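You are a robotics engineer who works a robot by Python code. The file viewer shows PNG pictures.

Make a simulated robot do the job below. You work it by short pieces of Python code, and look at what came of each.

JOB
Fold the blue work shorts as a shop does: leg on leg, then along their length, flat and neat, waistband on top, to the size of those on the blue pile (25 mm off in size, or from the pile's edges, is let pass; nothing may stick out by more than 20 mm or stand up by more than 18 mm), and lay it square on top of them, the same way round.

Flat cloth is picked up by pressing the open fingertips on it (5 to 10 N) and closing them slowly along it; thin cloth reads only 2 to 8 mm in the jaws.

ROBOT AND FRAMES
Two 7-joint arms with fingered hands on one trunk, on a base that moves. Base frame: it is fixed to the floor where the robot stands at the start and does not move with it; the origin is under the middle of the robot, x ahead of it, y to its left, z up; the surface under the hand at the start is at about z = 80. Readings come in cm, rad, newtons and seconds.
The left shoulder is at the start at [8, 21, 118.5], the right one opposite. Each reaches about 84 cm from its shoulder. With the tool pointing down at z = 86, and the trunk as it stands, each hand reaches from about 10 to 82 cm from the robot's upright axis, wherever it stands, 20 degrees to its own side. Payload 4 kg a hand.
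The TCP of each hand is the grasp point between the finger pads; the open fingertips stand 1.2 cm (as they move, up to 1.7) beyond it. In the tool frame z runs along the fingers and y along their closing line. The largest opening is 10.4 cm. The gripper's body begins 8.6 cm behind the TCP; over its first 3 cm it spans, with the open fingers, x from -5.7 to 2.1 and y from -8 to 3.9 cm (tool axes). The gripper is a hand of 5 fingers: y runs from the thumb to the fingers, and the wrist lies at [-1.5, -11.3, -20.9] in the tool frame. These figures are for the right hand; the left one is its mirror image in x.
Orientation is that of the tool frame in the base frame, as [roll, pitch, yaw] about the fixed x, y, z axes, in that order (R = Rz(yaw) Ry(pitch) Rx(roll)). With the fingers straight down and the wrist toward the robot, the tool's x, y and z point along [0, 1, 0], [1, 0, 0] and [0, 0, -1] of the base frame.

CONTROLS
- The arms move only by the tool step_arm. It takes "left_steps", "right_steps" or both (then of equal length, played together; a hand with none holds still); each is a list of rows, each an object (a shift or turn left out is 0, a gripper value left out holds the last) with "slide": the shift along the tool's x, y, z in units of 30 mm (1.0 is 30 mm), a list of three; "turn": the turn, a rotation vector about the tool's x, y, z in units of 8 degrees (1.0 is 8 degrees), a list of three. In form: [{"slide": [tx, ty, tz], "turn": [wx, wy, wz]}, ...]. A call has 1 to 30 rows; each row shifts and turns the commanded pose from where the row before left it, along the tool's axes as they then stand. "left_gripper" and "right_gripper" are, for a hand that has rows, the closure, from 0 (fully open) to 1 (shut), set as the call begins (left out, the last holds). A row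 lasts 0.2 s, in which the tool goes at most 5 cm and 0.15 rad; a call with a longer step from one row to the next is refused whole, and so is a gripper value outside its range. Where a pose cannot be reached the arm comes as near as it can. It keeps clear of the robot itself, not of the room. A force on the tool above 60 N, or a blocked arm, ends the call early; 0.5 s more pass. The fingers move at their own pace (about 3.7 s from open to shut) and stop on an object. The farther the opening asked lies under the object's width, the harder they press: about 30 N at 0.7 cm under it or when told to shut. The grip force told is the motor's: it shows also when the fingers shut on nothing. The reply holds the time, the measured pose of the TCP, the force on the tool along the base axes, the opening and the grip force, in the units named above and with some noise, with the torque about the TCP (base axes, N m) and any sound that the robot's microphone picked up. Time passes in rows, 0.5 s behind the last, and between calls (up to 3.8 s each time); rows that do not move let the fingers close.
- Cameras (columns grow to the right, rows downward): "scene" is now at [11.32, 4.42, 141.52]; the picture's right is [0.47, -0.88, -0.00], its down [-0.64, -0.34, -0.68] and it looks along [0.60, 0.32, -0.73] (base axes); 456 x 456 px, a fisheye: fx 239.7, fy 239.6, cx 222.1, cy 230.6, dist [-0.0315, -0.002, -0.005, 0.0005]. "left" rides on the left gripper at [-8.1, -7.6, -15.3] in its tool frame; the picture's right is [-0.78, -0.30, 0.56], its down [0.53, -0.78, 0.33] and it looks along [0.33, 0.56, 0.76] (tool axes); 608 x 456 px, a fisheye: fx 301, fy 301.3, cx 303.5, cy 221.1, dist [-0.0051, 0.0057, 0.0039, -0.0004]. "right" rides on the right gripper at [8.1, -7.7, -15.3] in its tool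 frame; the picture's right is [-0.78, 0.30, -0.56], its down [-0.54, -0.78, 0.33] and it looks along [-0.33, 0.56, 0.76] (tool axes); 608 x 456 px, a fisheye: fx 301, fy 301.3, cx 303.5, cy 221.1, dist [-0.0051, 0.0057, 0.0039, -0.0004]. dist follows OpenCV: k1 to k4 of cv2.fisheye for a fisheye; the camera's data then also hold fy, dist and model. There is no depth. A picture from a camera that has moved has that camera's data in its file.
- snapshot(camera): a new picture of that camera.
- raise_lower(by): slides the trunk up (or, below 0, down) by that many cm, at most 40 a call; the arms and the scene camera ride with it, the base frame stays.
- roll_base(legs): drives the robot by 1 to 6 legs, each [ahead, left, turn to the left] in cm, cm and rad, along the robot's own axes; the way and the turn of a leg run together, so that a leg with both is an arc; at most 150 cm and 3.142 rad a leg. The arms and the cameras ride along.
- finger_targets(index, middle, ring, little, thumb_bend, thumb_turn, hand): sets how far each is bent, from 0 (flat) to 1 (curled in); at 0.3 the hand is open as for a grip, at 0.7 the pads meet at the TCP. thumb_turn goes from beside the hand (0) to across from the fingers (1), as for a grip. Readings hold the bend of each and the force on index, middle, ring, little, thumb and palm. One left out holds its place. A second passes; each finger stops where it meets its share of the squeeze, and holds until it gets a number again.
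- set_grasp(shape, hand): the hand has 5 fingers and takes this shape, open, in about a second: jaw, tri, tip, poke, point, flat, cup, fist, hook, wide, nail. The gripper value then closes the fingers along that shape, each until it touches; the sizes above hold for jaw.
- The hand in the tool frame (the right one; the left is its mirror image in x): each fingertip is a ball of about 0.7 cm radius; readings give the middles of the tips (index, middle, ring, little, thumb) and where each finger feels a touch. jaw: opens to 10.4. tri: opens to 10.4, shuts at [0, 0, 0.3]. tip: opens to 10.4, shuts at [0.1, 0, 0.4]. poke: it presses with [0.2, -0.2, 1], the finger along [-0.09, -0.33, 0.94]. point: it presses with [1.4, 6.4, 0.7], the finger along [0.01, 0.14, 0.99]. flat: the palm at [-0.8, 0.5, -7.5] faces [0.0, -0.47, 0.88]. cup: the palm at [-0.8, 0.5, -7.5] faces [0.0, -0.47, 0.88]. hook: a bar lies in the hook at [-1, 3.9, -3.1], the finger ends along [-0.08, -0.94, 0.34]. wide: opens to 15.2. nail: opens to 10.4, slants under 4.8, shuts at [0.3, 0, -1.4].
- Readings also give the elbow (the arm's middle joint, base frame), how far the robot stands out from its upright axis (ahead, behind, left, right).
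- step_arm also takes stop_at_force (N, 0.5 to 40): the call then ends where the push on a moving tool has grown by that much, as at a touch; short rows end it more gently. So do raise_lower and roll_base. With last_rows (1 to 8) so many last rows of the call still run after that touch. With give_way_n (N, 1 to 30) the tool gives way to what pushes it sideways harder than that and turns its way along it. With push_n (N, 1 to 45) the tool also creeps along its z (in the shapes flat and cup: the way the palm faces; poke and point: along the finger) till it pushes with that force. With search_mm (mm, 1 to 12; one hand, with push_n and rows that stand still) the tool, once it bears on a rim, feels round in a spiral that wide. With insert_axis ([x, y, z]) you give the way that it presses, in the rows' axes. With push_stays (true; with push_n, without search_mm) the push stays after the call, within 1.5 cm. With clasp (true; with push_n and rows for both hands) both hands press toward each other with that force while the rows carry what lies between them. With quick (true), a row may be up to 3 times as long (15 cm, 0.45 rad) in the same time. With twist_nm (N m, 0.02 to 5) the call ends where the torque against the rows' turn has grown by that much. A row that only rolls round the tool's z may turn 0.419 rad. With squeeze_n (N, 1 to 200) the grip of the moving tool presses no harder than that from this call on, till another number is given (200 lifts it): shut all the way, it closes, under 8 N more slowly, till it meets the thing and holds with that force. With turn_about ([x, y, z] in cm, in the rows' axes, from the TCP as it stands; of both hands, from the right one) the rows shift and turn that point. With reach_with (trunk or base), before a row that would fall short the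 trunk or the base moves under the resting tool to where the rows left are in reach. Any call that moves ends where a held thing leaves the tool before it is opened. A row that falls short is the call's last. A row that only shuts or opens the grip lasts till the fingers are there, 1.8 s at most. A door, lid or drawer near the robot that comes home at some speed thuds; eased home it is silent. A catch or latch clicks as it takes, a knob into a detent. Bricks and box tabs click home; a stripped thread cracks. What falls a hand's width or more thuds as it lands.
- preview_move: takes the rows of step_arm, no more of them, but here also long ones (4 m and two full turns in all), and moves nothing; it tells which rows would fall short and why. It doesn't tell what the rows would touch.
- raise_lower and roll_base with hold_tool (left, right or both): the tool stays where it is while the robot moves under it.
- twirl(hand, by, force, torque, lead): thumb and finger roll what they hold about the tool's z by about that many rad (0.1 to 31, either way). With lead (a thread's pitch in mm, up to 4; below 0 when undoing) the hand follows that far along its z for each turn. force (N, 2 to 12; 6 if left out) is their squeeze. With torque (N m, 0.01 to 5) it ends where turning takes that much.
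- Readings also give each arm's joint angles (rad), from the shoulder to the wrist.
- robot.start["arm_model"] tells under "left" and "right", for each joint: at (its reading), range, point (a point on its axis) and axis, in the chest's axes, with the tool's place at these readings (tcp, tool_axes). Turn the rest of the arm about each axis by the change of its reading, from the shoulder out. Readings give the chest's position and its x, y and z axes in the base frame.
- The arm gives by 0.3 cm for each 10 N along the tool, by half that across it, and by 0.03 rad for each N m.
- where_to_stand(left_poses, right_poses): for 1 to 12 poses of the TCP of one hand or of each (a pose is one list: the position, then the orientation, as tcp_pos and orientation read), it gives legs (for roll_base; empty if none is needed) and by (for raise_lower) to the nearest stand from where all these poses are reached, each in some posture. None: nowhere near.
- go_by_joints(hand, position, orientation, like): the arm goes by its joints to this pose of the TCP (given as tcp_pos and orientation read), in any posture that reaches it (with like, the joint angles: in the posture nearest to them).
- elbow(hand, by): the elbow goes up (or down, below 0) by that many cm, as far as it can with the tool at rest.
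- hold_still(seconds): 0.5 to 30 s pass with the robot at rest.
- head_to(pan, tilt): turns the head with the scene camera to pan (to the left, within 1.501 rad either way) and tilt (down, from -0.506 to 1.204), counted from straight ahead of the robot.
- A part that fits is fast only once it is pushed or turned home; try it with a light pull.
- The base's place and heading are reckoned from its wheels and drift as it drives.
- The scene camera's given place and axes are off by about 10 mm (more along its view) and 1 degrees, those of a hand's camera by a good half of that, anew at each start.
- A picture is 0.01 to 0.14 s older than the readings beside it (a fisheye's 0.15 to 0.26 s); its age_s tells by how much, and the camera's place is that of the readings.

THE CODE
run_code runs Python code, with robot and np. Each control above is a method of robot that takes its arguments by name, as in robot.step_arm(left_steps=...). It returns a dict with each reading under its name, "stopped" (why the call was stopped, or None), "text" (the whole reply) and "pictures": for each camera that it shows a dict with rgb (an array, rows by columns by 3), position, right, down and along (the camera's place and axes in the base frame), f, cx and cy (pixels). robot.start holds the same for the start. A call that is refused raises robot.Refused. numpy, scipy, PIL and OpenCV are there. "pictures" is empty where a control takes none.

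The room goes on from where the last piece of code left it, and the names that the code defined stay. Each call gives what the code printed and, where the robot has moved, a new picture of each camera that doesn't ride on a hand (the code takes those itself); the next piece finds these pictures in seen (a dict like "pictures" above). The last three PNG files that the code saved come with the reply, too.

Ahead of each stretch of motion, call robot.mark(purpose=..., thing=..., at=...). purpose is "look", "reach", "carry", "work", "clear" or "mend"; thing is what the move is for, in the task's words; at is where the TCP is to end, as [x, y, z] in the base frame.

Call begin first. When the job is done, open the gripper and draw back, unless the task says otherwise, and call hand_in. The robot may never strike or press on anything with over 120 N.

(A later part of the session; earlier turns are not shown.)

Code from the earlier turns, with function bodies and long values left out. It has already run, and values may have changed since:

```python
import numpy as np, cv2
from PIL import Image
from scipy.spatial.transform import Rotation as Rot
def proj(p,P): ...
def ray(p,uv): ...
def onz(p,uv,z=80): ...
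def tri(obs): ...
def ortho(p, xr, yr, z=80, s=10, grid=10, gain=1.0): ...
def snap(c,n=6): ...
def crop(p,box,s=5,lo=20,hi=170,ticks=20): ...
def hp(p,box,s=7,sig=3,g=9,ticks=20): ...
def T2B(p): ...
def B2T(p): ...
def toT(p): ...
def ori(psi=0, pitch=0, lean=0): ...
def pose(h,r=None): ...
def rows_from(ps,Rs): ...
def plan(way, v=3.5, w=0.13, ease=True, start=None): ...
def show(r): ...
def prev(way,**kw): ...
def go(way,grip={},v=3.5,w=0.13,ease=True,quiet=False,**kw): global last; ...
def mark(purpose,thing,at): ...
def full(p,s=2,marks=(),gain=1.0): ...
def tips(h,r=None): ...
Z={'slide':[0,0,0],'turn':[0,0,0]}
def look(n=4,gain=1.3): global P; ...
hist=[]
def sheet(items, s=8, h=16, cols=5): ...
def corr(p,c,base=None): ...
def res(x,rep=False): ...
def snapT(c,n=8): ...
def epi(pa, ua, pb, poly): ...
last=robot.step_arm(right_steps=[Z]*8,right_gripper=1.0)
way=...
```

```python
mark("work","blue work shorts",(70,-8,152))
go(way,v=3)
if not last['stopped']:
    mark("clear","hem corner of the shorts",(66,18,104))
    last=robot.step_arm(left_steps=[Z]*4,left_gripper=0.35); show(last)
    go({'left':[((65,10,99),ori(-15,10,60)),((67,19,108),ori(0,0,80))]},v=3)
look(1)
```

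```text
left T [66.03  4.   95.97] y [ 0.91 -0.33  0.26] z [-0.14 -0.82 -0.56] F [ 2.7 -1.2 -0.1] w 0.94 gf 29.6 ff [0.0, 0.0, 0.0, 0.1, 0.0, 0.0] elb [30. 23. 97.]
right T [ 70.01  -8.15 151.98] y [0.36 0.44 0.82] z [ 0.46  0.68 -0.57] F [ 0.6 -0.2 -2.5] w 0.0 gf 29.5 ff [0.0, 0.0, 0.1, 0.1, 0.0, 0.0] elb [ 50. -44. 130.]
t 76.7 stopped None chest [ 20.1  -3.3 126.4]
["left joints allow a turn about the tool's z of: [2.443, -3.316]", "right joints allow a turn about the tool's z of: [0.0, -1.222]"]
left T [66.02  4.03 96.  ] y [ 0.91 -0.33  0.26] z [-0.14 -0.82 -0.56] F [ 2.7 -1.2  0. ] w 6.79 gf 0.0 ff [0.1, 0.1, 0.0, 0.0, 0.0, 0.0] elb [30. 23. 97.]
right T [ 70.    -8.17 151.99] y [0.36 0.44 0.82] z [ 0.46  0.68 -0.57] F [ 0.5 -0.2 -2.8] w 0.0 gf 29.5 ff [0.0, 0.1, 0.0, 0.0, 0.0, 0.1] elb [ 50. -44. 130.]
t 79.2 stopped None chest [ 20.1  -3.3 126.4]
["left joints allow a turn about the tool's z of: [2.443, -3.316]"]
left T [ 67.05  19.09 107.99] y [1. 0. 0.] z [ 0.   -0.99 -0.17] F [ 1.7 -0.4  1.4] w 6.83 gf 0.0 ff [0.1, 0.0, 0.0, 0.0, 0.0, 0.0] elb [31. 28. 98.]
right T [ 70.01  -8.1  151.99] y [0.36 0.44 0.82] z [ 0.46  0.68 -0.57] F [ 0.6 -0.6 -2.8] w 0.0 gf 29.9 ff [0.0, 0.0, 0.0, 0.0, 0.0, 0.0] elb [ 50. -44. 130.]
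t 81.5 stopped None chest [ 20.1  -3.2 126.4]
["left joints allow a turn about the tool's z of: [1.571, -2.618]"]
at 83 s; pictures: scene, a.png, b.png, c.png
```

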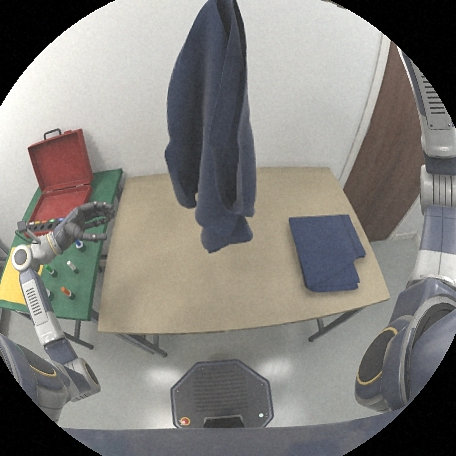

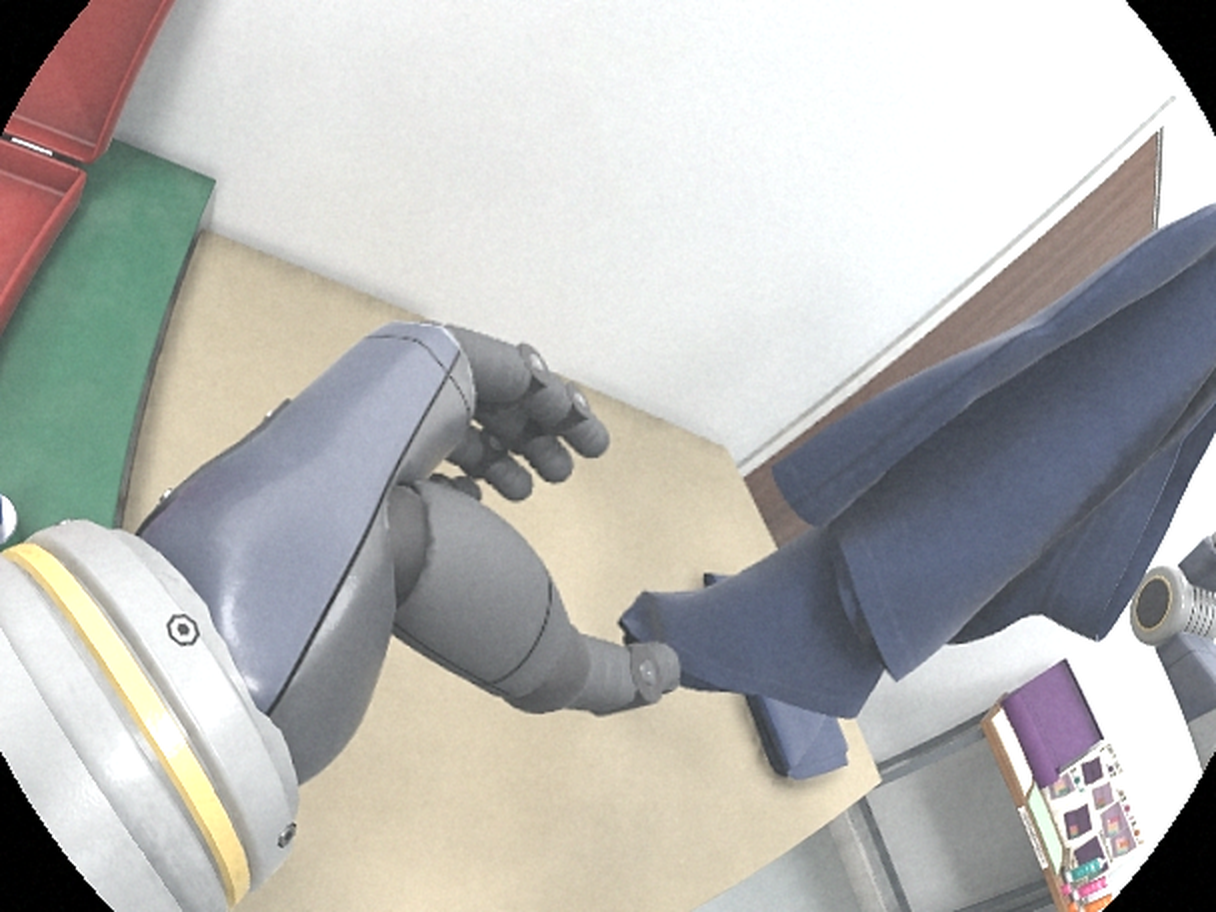

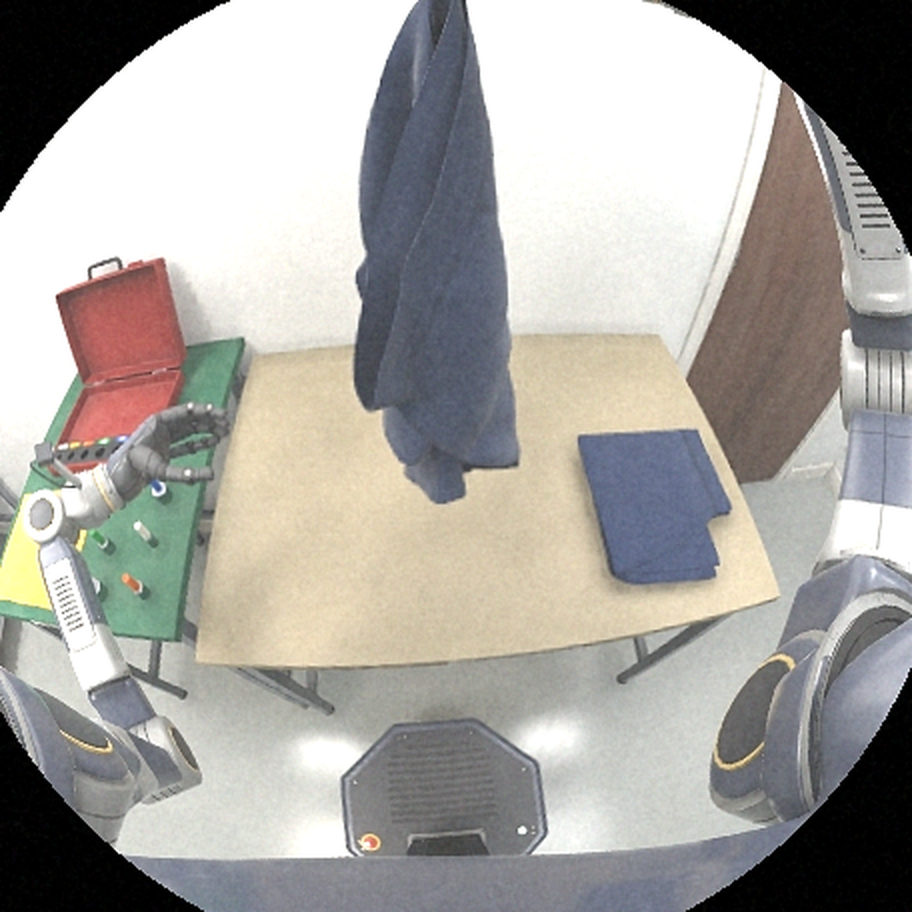

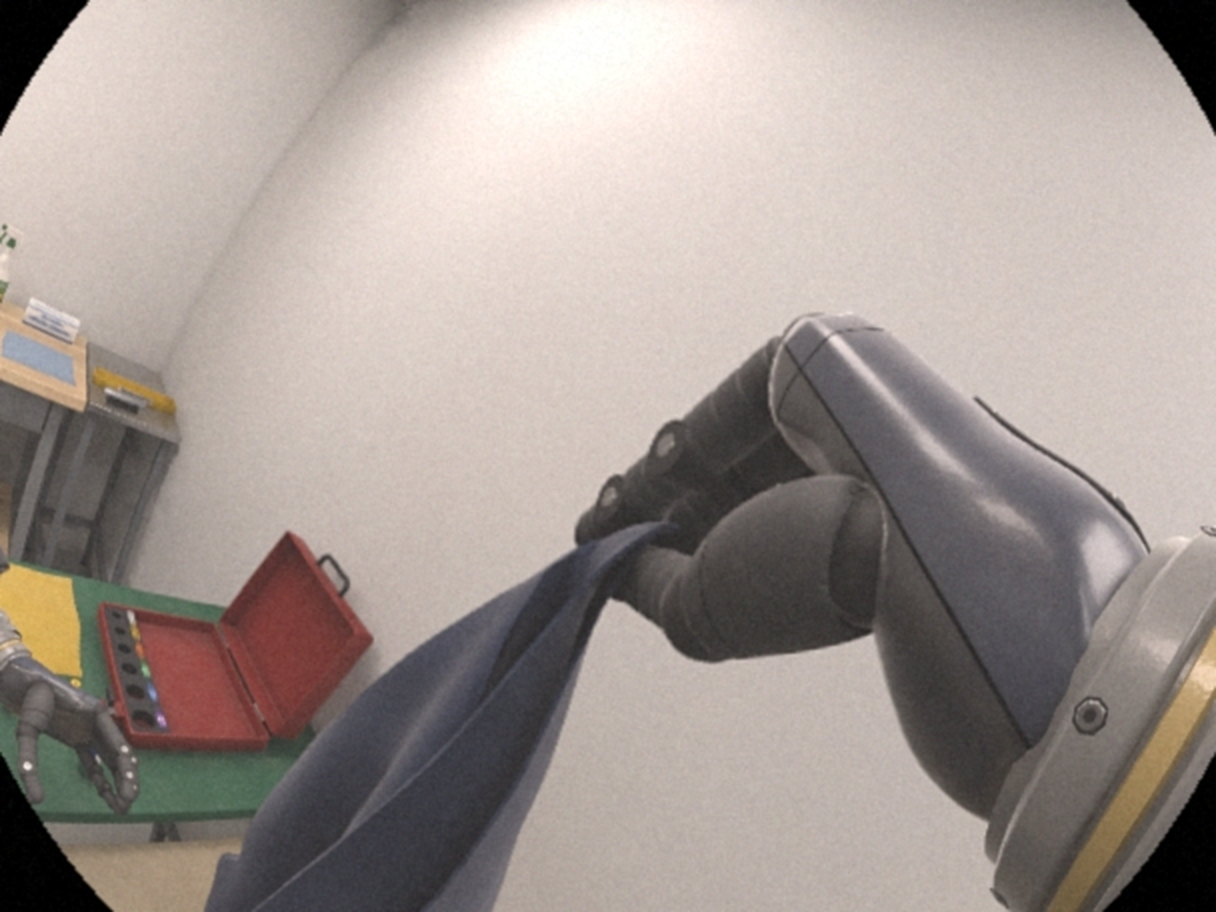

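```python
last=robot.hold_still(seconds=6)
fr=[]
for i in range(4):
    fr.append({c:snapT(c,1) for c in ['scene','left']})
P=fr[-1]
ims=[crop(f['scene'],(150,0,290,270),s=3,lo=20,hi=150) for f in fr]
o=Image.new('RGB',(sum(i.width for i in ims),ims[0].height))
for k,i in enumerate(ims): o.paste(i,(k*i.width,0))
o.save('a.png')
crop(P['left'],(280,40,608,400),s=3,lo=20,hi=150).save('b.png')
```

```text
at 96 s; pictures: scene, a.png, b.png
```

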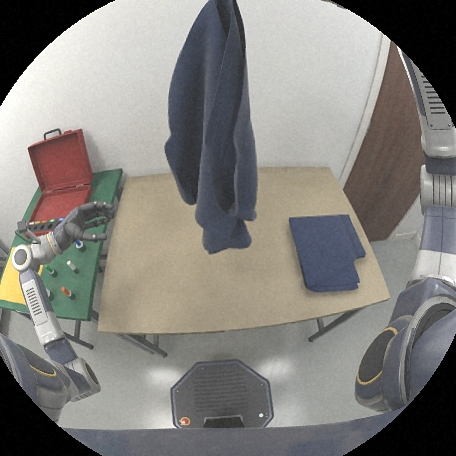

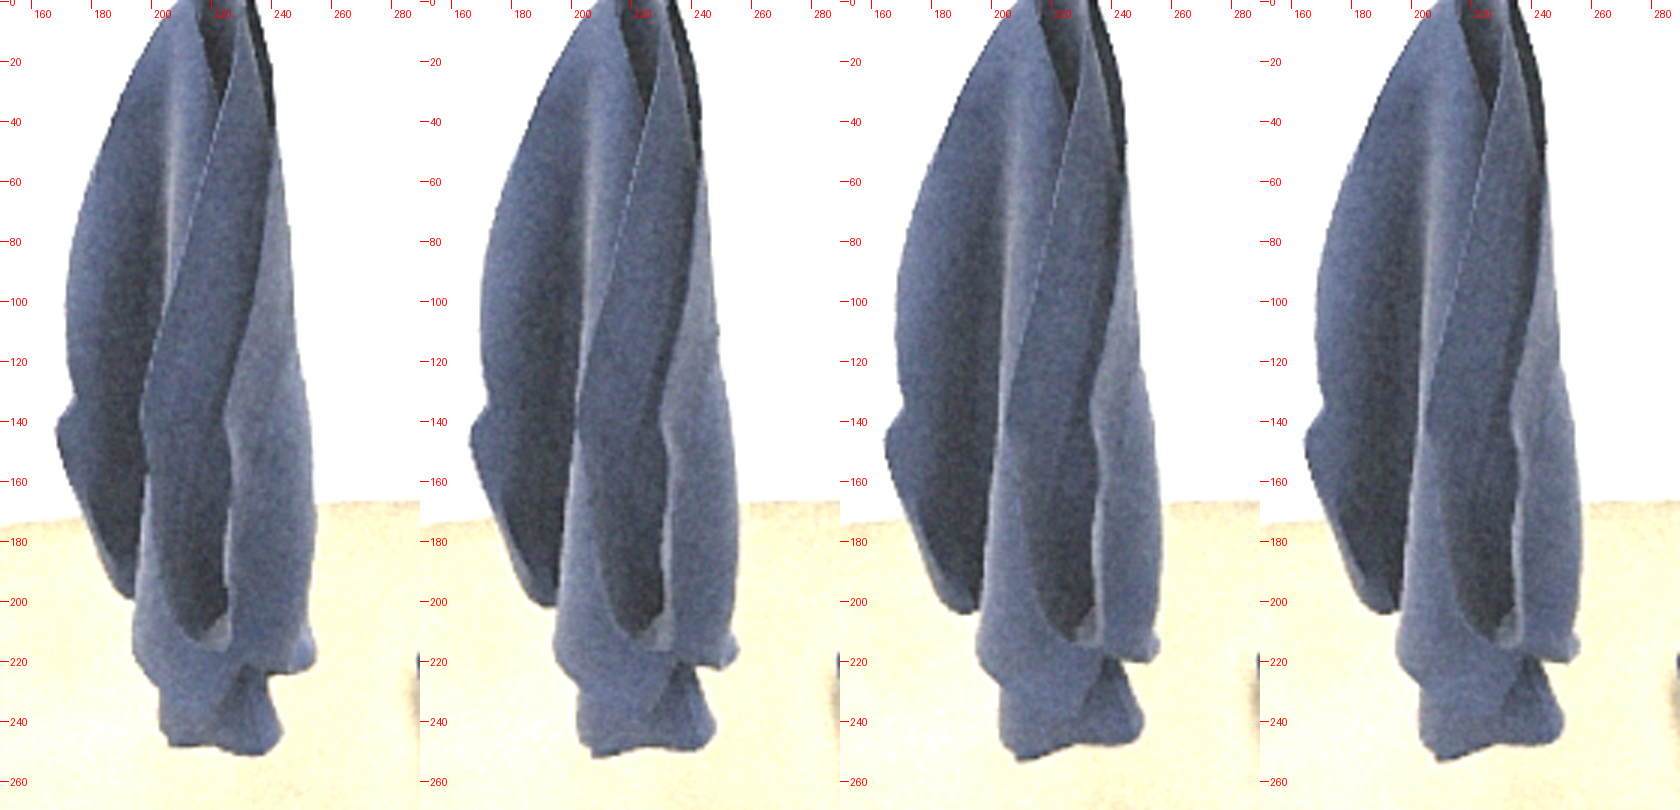

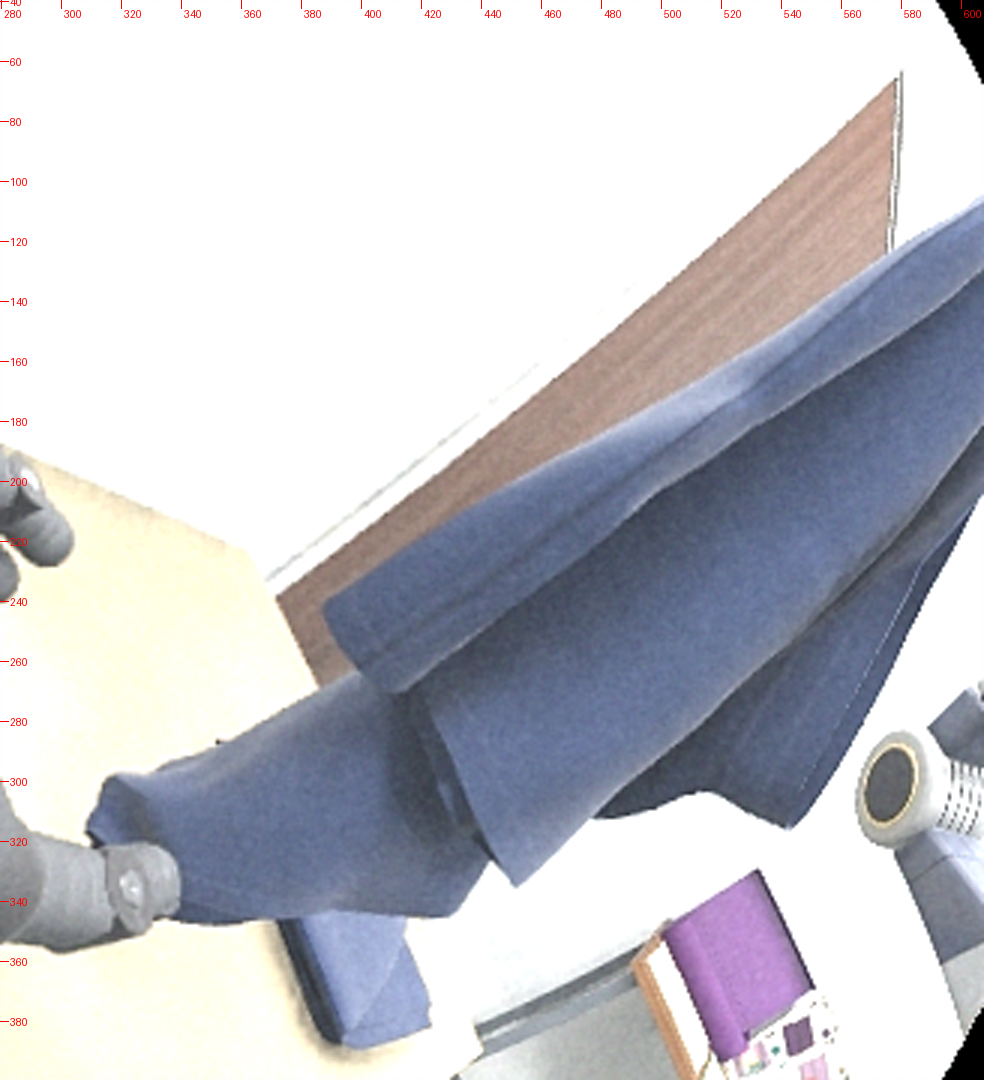

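```python
S,L=P['scene'],P['left']
print('W1',tri([(S,(204.5,141)),(L,(543,315))]))
edge=[(232,5),(222,40),(214,80),(207,120),(204.5,141)]
for u in [(560,290),(580,245),(600,210)]: print('waist edge',u,epi(L,u,S,edge))
seam=[(204.5,141),(208,160),(210,185),(216,205),(226,214)]
for u in [(530,310),(513,303),(495,309),(480,312)]: print('seam',u,epi(L,u,S,seam))
print('leg2 inner',tri([(S,(165,146)),(L,(451,335))]))
print('bottom',tri([(S,(210,253)),(L,(309,316))]))
print(np.round(L['position'],1))
ims=[crop(f['left'],(440,160,608,360),s=3,lo=10,hi=110) for f in fr]
o=Image.new('RGB',(2*ims[0].width,2*ims[0].height))
for k,i in enumerate(ims): o.paste(i,(k%2*i.width,k//2*i.height))
o.save('a.png')
```

```text
W1 (array([ 59.9672731 ,  -4.84813663, 124.11748605]), [array([ 1.4, 38.1]), array([ 21.7, -47.3])])
waist edge (560, 290) (np.float64(78.69999999999999), array([ 60.3,  -5.2, 125.9]), array([204.5, 141. ]))
waist edge (580, 245) (np.float64(25.799999999999997), array([ 61.6,  -5.2, 128.4]), array([204.5, 141. ]))
waist edge (600, 210) (np.float64(0.0), array([ 62.5,  -5.3, 131.9]), array([206.3, 125.9]))
seam (530, 310) (np.float64(0.0), array([ 58.2,  -7.6, 118. ]), array([224.7, 212.8]))
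seam (513, 303) (np.float64(0.0), array([ 60.2,  -7.3, 116.5]), array([221.6, 210.1]))
seam (495, 309) (np.float64(2.8), array([ 61. ,  -8.2, 114.2]), array([226., 214.]))
seam (480, 312) (np.float64(8.0), array([ 62. ,  -8.3, 112.4]), array([226., 214.]))
leg2 inner (array([ 64.91333908,   3.85553651, 117.89697019]), [array([-5.5, 45.2]), array([ 42.5, -81.8])])
bottom (array([72.12869004, -5.02480177, 86.80168786]), [array([ 0.1, -6.1]), array([-1.8, 10.7])])
[ 59.3  33.2 118.7]
at 96 s; pictures: a.png
```

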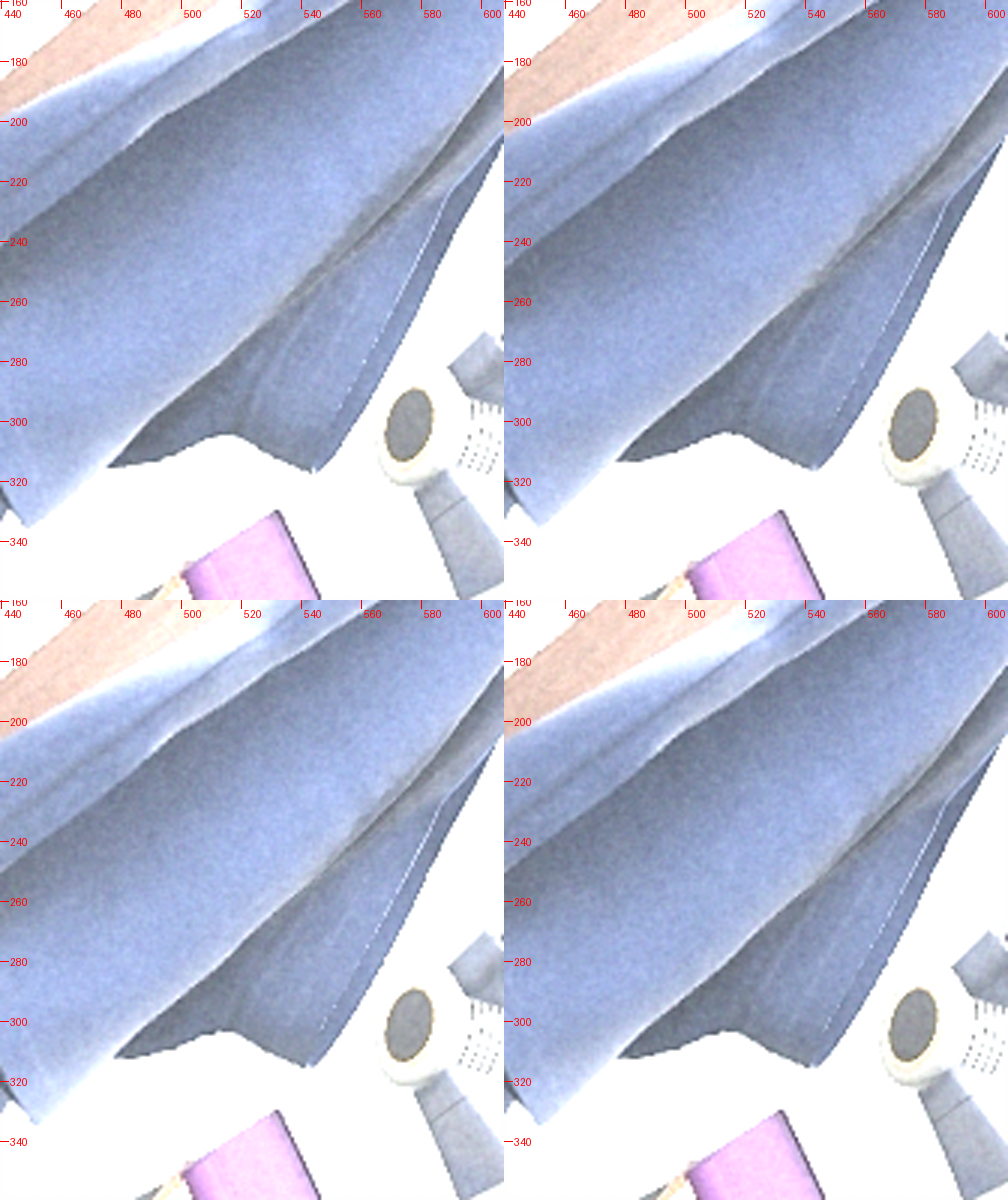

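```python
print('W1',tri([(S,(227,214)),(L,(543,315))]))
way={'right':[((73,-10,151),ori(10,55,-5)),((74,-10,143.5),ori(-8,55,-5))],
     'left':[((63,16,111),ori(20,0,85)),((59.5,11,112),ori(33,0,88))]}
prev(way,v=2,w=0.08)
```

```text
W1 (array([ 56.79413272,  -7.7927532 , 119.21584146]), [array([0. , 0.5]), array([ 0.1, -0.6])])
14 rows: every row is in reach
left fingertips at the last pose, as now bent (base frame): [[53.7, 35.5, 112.6], [53.7, 35.6, 110.9], [53.3, 35.8, 109.2], [52.3, 36.6, 107.8], [48.9, 28.8, 112.0]]
right fingertips at the last pose, as now bent (base frame): [[72.7, 19.3, 143.6], [72.8, 17.4, 143.1], [73.2, 15.9, 143.2], [72.8, 14.1, 144.2], [72.3, 18.2, 143.2]]
at 96 s; pictures: scene
```

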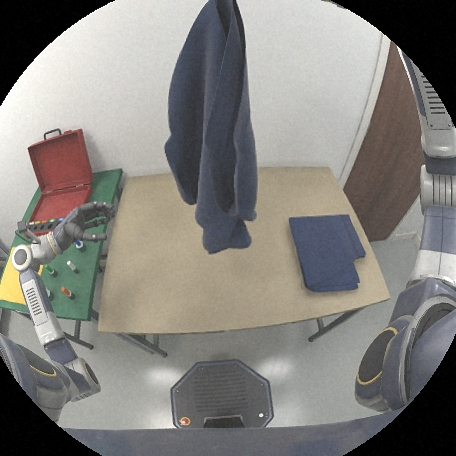

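```python
way={'right':[((78,-11,151),ori(8,55,-5)),((80,-12,143.5),ori(-8,55,-5))],
     'left':[((66.5,14,111),ori(20,0,85)),((66,9,112),ori(33,0,88))]}
mark("reach","second waistband corner of the shorts",(66,9,112))
go(way,v=1.5,w=0.07)
last=robot.hold_still(seconds=2)
P={c:snapT(c,1) for c in ['scene','left']}; hist.append((P,last))
crop(P['scene'],(120,20,310,270),s=4,lo=20,hi=150,ticks=10).save('a.png')
crop(P['left'],(230,20,608,420),s=3,lo=10,hi=150).save('b.png')
```

```text
left T [ 65.94   8.97 112.02] y [ 0.84  0.54 -0.  ] z [ 0.54 -0.84 -0.04] F [ 1.2 -0.2  1.2] w 6.83 gf 0.0 ff [0.0, 0.1, 0.0, 0.0, 0.1, 0.1] elb [21.  7. 99.]
right T [ 80.01 -12.01 143.48] y [ 0.57 -0.08  0.82] z [ 0.82 -0.03 -0.58] F [2.2 1.9 1.9] w 0.0 gf 29.9 ff [0.0, 0.1, 0.0, 0.0, 0.1, 0.0] elb [ 55. -37. 130.]
t 101.0 stopped None chest [ 20.   -3.3 126.4]
["left joints allow a turn about the tool's z of: [3.665, -2.094]", "right joints allow a turn about the tool's z of: [0.873, -0.873]"]
at 105 s; pictures: scene, a.png, b.png
```

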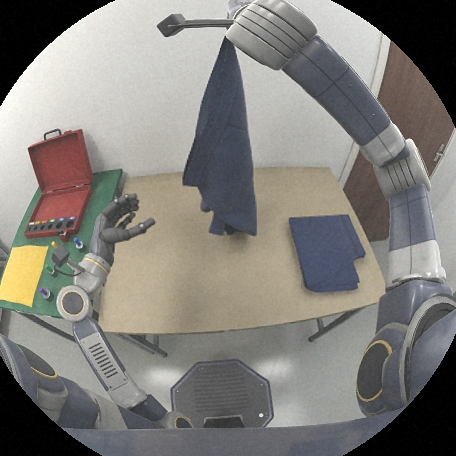

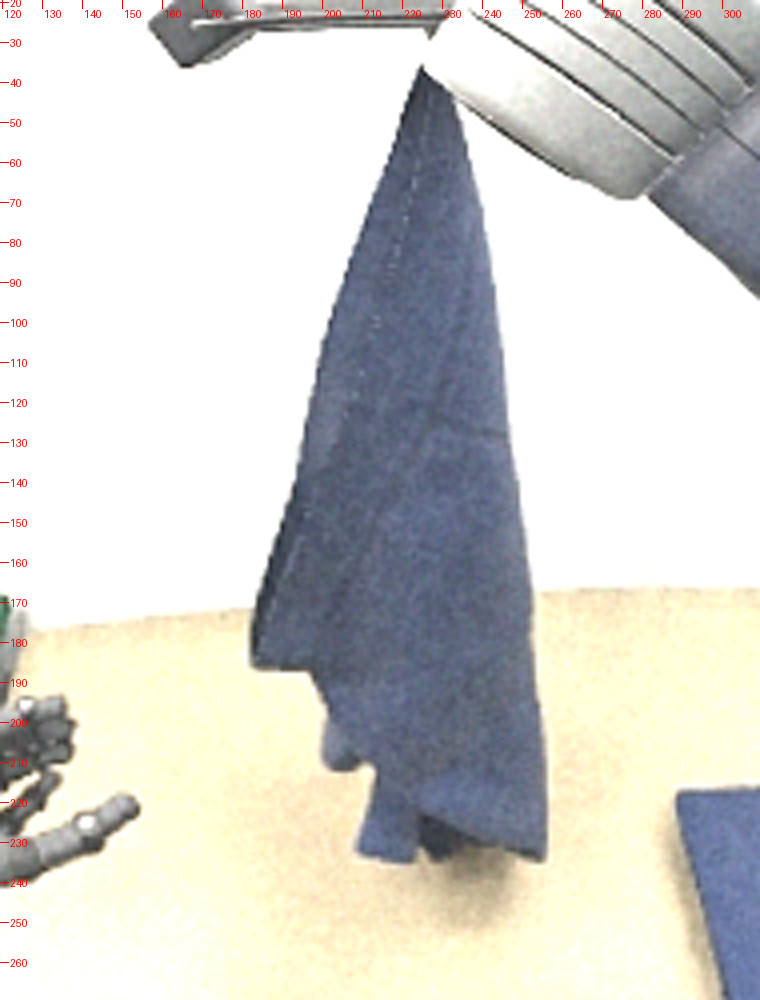

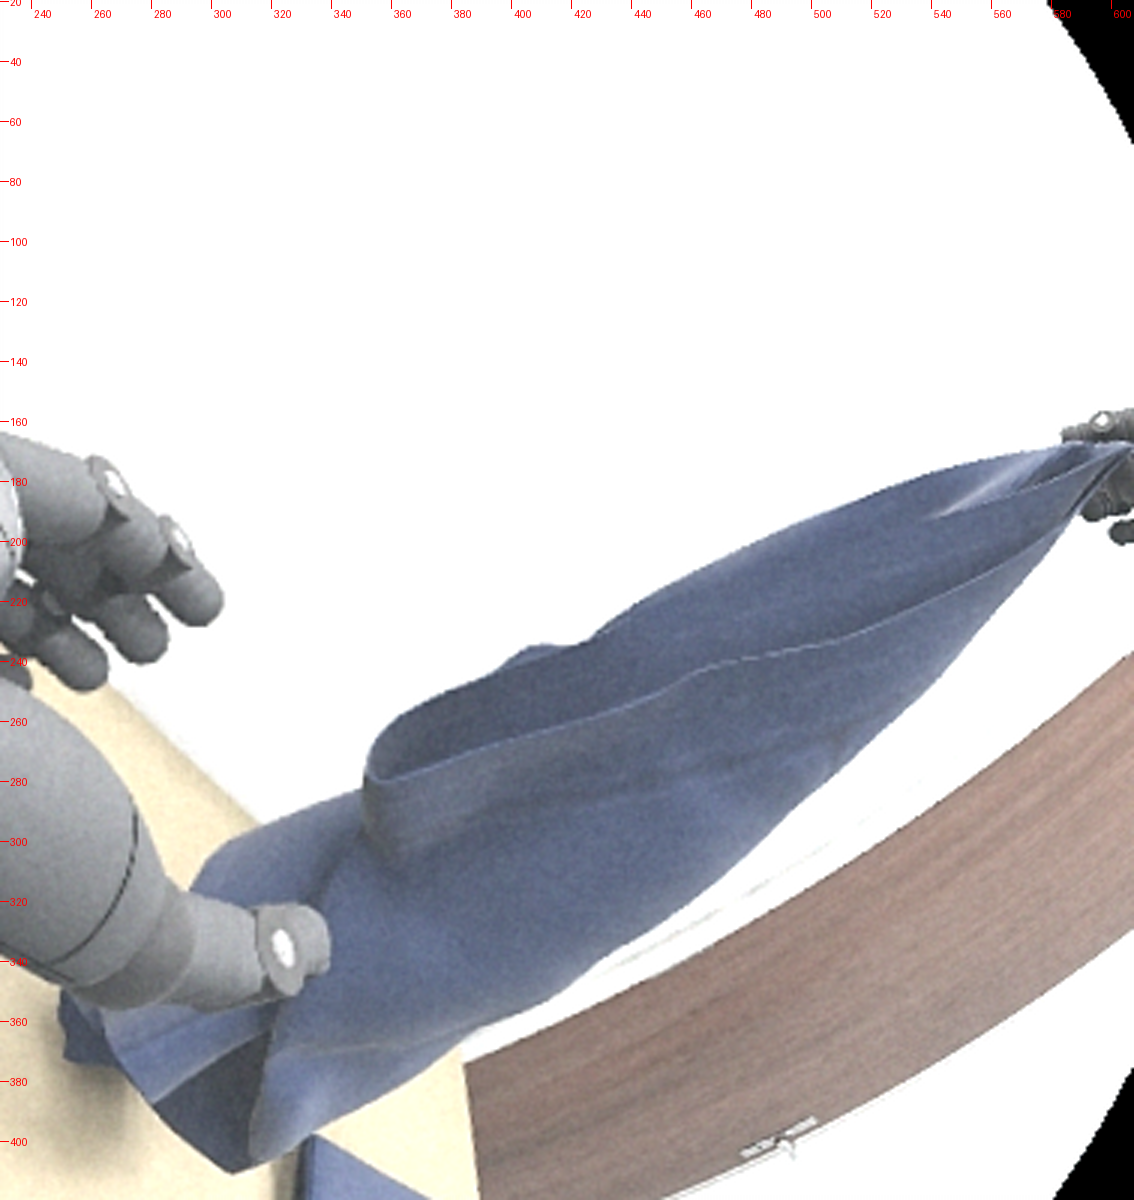

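```python
S,L=P['scene'],P['left']
print('W1',tri([(S,(183,186)),(L,(352,277))]))
print('front edge',[epi(L,u,S,[(184,180),(200,145),(210,115)]) for u in [(380,271),(410,262),(440,254)]])
print('back edge',[epi(L,u,S,[(182,180),(185,165),(194,135),(202,100)]) for u in [(360,260),(385,248),(420,233)]])
print('seam',epi(L,(351,295),S,[(183,186),(197,187),(203,196)]))
ims=[]
for i in range(3):
    q=snapT('left',1); ims.append(crop(q,(320,220,440,320),s=4,lo=10,hi=150))
o=Image.new('RGB',(3*ims[0].width,ims[0].height))
for k,i in enumerate(ims): o.paste(i,(k*i.width,0))
o.save('a.png')
```

```text
W1 (array([ 74.60514537,   0.49052073, 110.39317853]), [array([-0.5, -1. ]), array([-0.8,  2.6])])
front edge [(np.float64(0.1), array([ 74.9,  -0.7, 113.2]), array([186.5, 174.6])), (np.float64(0.2), array([ 75.6,  -2.3, 116.1]), array([192.2, 162.1])), (np.float64(0.5), array([ 75.7,  -3.7, 119.2]), array([197.5, 150.4]))]
back edge [(np.float64(0.2), array([ 77.3,   0.2, 111.6]), array([183.2, 173.8])), (np.float64(0.0), array([ 77.9,  -0.6, 114.4]), array([185.7, 162.7])), (np.float64(0.5), array([ 78.9,  -2.2, 118.4]), array([190.8, 145.8]))]
seam (np.float64(0.0), array([ 75.6,  -2.1, 108.6]), array([193.8, 186.8]))
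at 109 s; pictures: a.png
```

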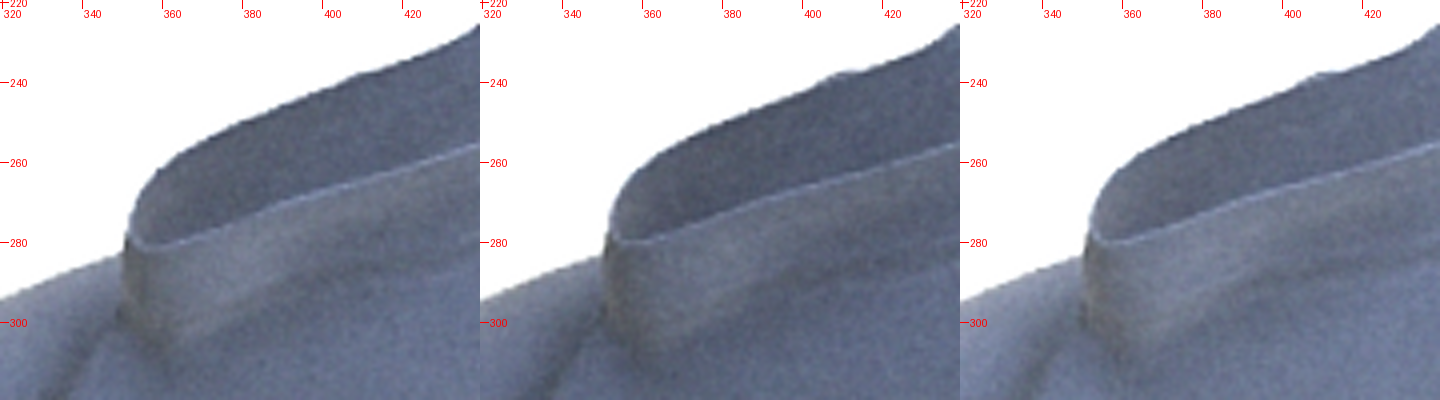

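```python
Rg=ori(22,0,66); G=np.array([76.6,-2.3,111.0])
way={'left':[(G-5*Rg[:,2],Rg),(G,Rg)]}
mark("reach","second waistband corner of the shorts",G)
go(way,v=2.5)
crop(snapT('left',1),(180,100,480,400),s=3,lo=10,hi=150).save('a.png')
last=robot.step_arm(left_steps=[Z]*8,left_gripper=1.0); show(last); print(last['left_fingertips'])
crop(snapT('left',1),(180,100,480,400),s=3,lo=10,hi=150).save('b.png')
crop(snapT('scene',1),(120,100,310,270),s=5,lo=20,hi=150,ticks=10).save('c.png')
```

```text
left T [ 76.65  -2.35 111.02] y [0.93 0.38 0.  ] z [ 0.34 -0.85 -0.41] F [ 1.5 -0.4 -0.1] w 6.83 gf 0.0 ff [0.0, 0.0, 0.0, 0.0, 0.0, 0.0] elb [ 40.  28. 101.]
right T [ 80.   -11.98 143.49] y [ 0.57 -0.08  0.82] z [ 0.82 -0.03 -0.58] F [1.6 1.4 1.2] w 0.0 gf 29.6 ff [0.0, 0.0, 0.1, 0.0, 0.0, 0.1] elb [ 55. -37. 130.]
t 111.1 stopped None chest [ 20.1  -3.3 126.4]
["left joints allow a turn about the tool's z of: [4.189, -2.094]"]
left T [ 76.65  -2.3  111.04] y [0.93 0.38 0.  ] z [ 0.34 -0.85 -0.41] F [ 1.4 -0.2 -0.4] w 0.0 gf 29.8 ff [0.0, 0.0, 0.1, 0.0, 0.0, 0.0] elb [ 40.  28. 101.]
right T [ 80.01 -11.97 143.48] y [ 0.57 -0.08  0.82] z [ 0.82 -0.03 -0.58] F [1.7 1.3 1.2] w 0.0 gf 29.9 ff [0.0, 0.1, 0.1, 0.0, 0.0, 0.0] elb [ 55. -37. 130.]
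t 116.8 stopped None chest [ 20.1  -3.2 126.4]
["left joints allow a turn about the tool's z of: [4.189, -2.094]"]
[[-0.7, 0.44, 0.41], [1.2, -0.19, 0.28], [2.7, 0.0, -0.04], [4.3, 3.7, -1.18], [0.07, -1.05, 0.45]]
at 117 s; pictures: scene, a.png, b.png, c.png
```

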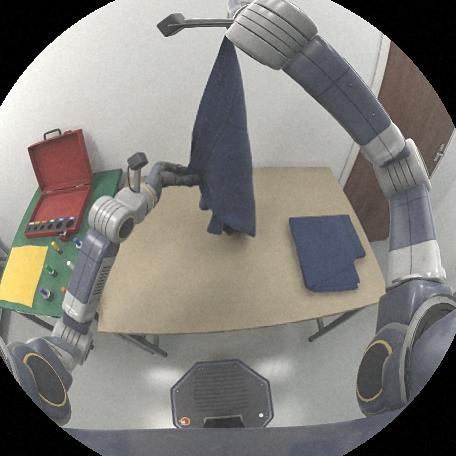

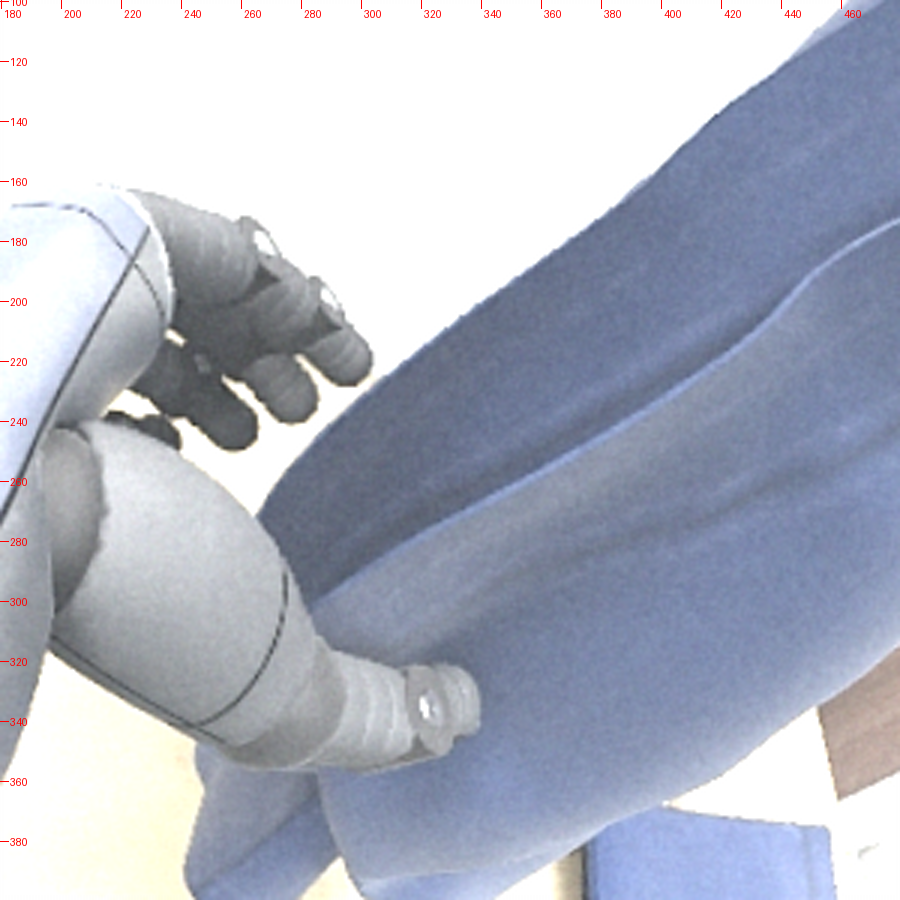

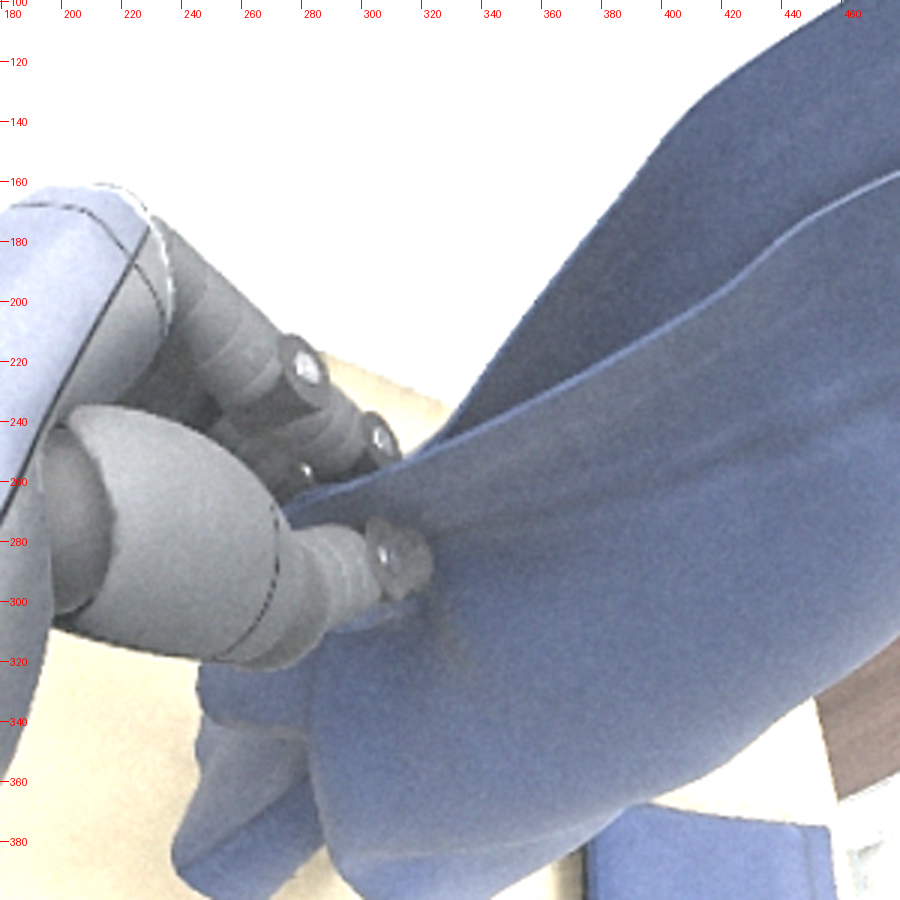

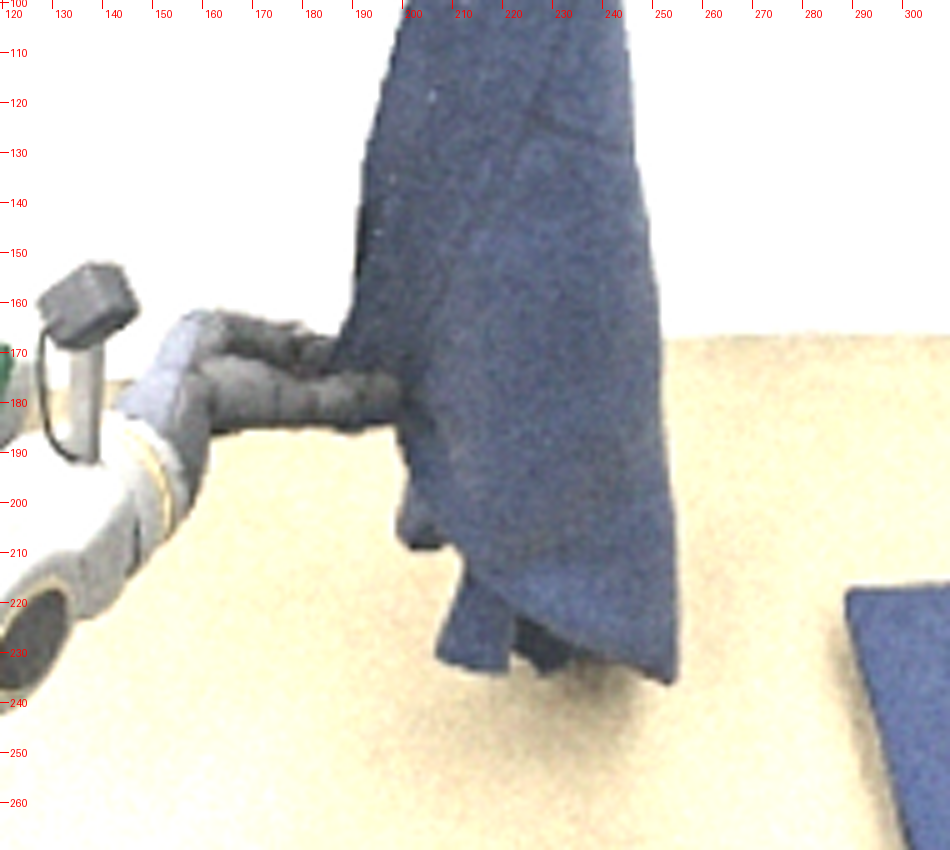

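```python
# rotate the pair about its middle, keeping about 34 cm between the grips
def pair(c,ang,d=34.0):
    a=np.radians(ang); v=np.array([0,np.cos(a),-np.sin(a)])*d/2
    return np.array(c)+v, np.array(c)-v
l1,r1=pair((83,-5,134),42,33.5); l2,r2=pair((88,-1,138),0,34.0)
way={'left':[(l1,ori(5,20,35)),(l2,ori(0,40,-5))],'right':[(r1,ori(-4,48,0)),(r2,ori(0,40,5))]}
prev(way,v=2.5,w=0.1)
```

```text
16 rows: every row is in reach
left fingertips at the last pose, as now bent (base frame): [[76.3, 47.5, 137.8], [75.0, 49.0, 137.6], [74.3, 50.3, 138.1], [75.6, 52.4, 141.5], [75.0, 47.7, 137.0]]
right fingertips at the last pose, as now bent (base frame): [[88.7, 17.1, 137.9], [88.7, 15.1, 137.8], [89.2, 13.6, 138.1], [89.0, 12.1, 139.4], [88.3, 16.0, 137.9]]
at 117 s; pictures: scene
```

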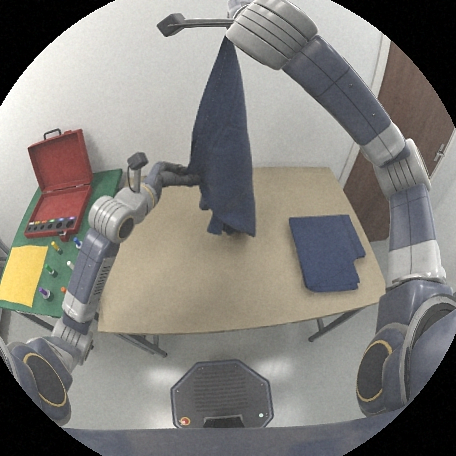

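```python
def trace(way,**kw):
    pl=plan(way,**kw); out={}
    for h,rows in pl.items():
        p,R=kw['start'][h] if kw.get('start') else pose(h); ps=[p]
        for q in rows:
            p=p+R@np.array(q['slide'])*3; R=R@Rot.from_rotvec(np.array(q['turn'])*np.radians(8)).as_matrix(); ps.append(p)
        out[h]=np.array(ps)
    return out
tr=trace(way,v=2.5,w=0.1); d=np.linalg.norm(tr['left']-tr['right'],axis=1); print(np.round(d,1))
if d.max()<35:
    mark("work","blue work shorts",l2)
    go(way,v=2.5,w=0.1)
    look(1)
```

```text
[34.  34.  33.9 33.8 33.8 33.7 33.7 33.6 33.4 33.1 32.9 32.6 32.5 32.7
 33.  33.6 34. ]
left T [ 87.92  16.2  137.95] y [0.77 0.   0.64] z [ 0.64  0.09 -0.76] F [ 1.  -0.2 -1.3] w 0.0 gf 30.0 ff [0.0, 0.0, 0.0, 0.0, 0.0, 0.0] elb [ 51.  36. 130.]
right T [ 88.   -17.99 138.11] y [0.76 0.   0.65] z [ 0.65 -0.09 -0.76] F [-0.5  2.7  0.3] w 0.0 gf 29.9 ff [0.1, 0.0, 0.0, 0.1, 0.1, 0.0] elb [ 54. -38. 128.]
t 120.7 stopped None chest [ 20.2  -3.2 126.5]
["left joints allow a turn about the tool's z of: [1.222, -1.745]", "right joints allow a turn about the tool's z of: [1.745, -1.571]"]
at 122 s; pictures: scene, a.png, b.png, c.png
```

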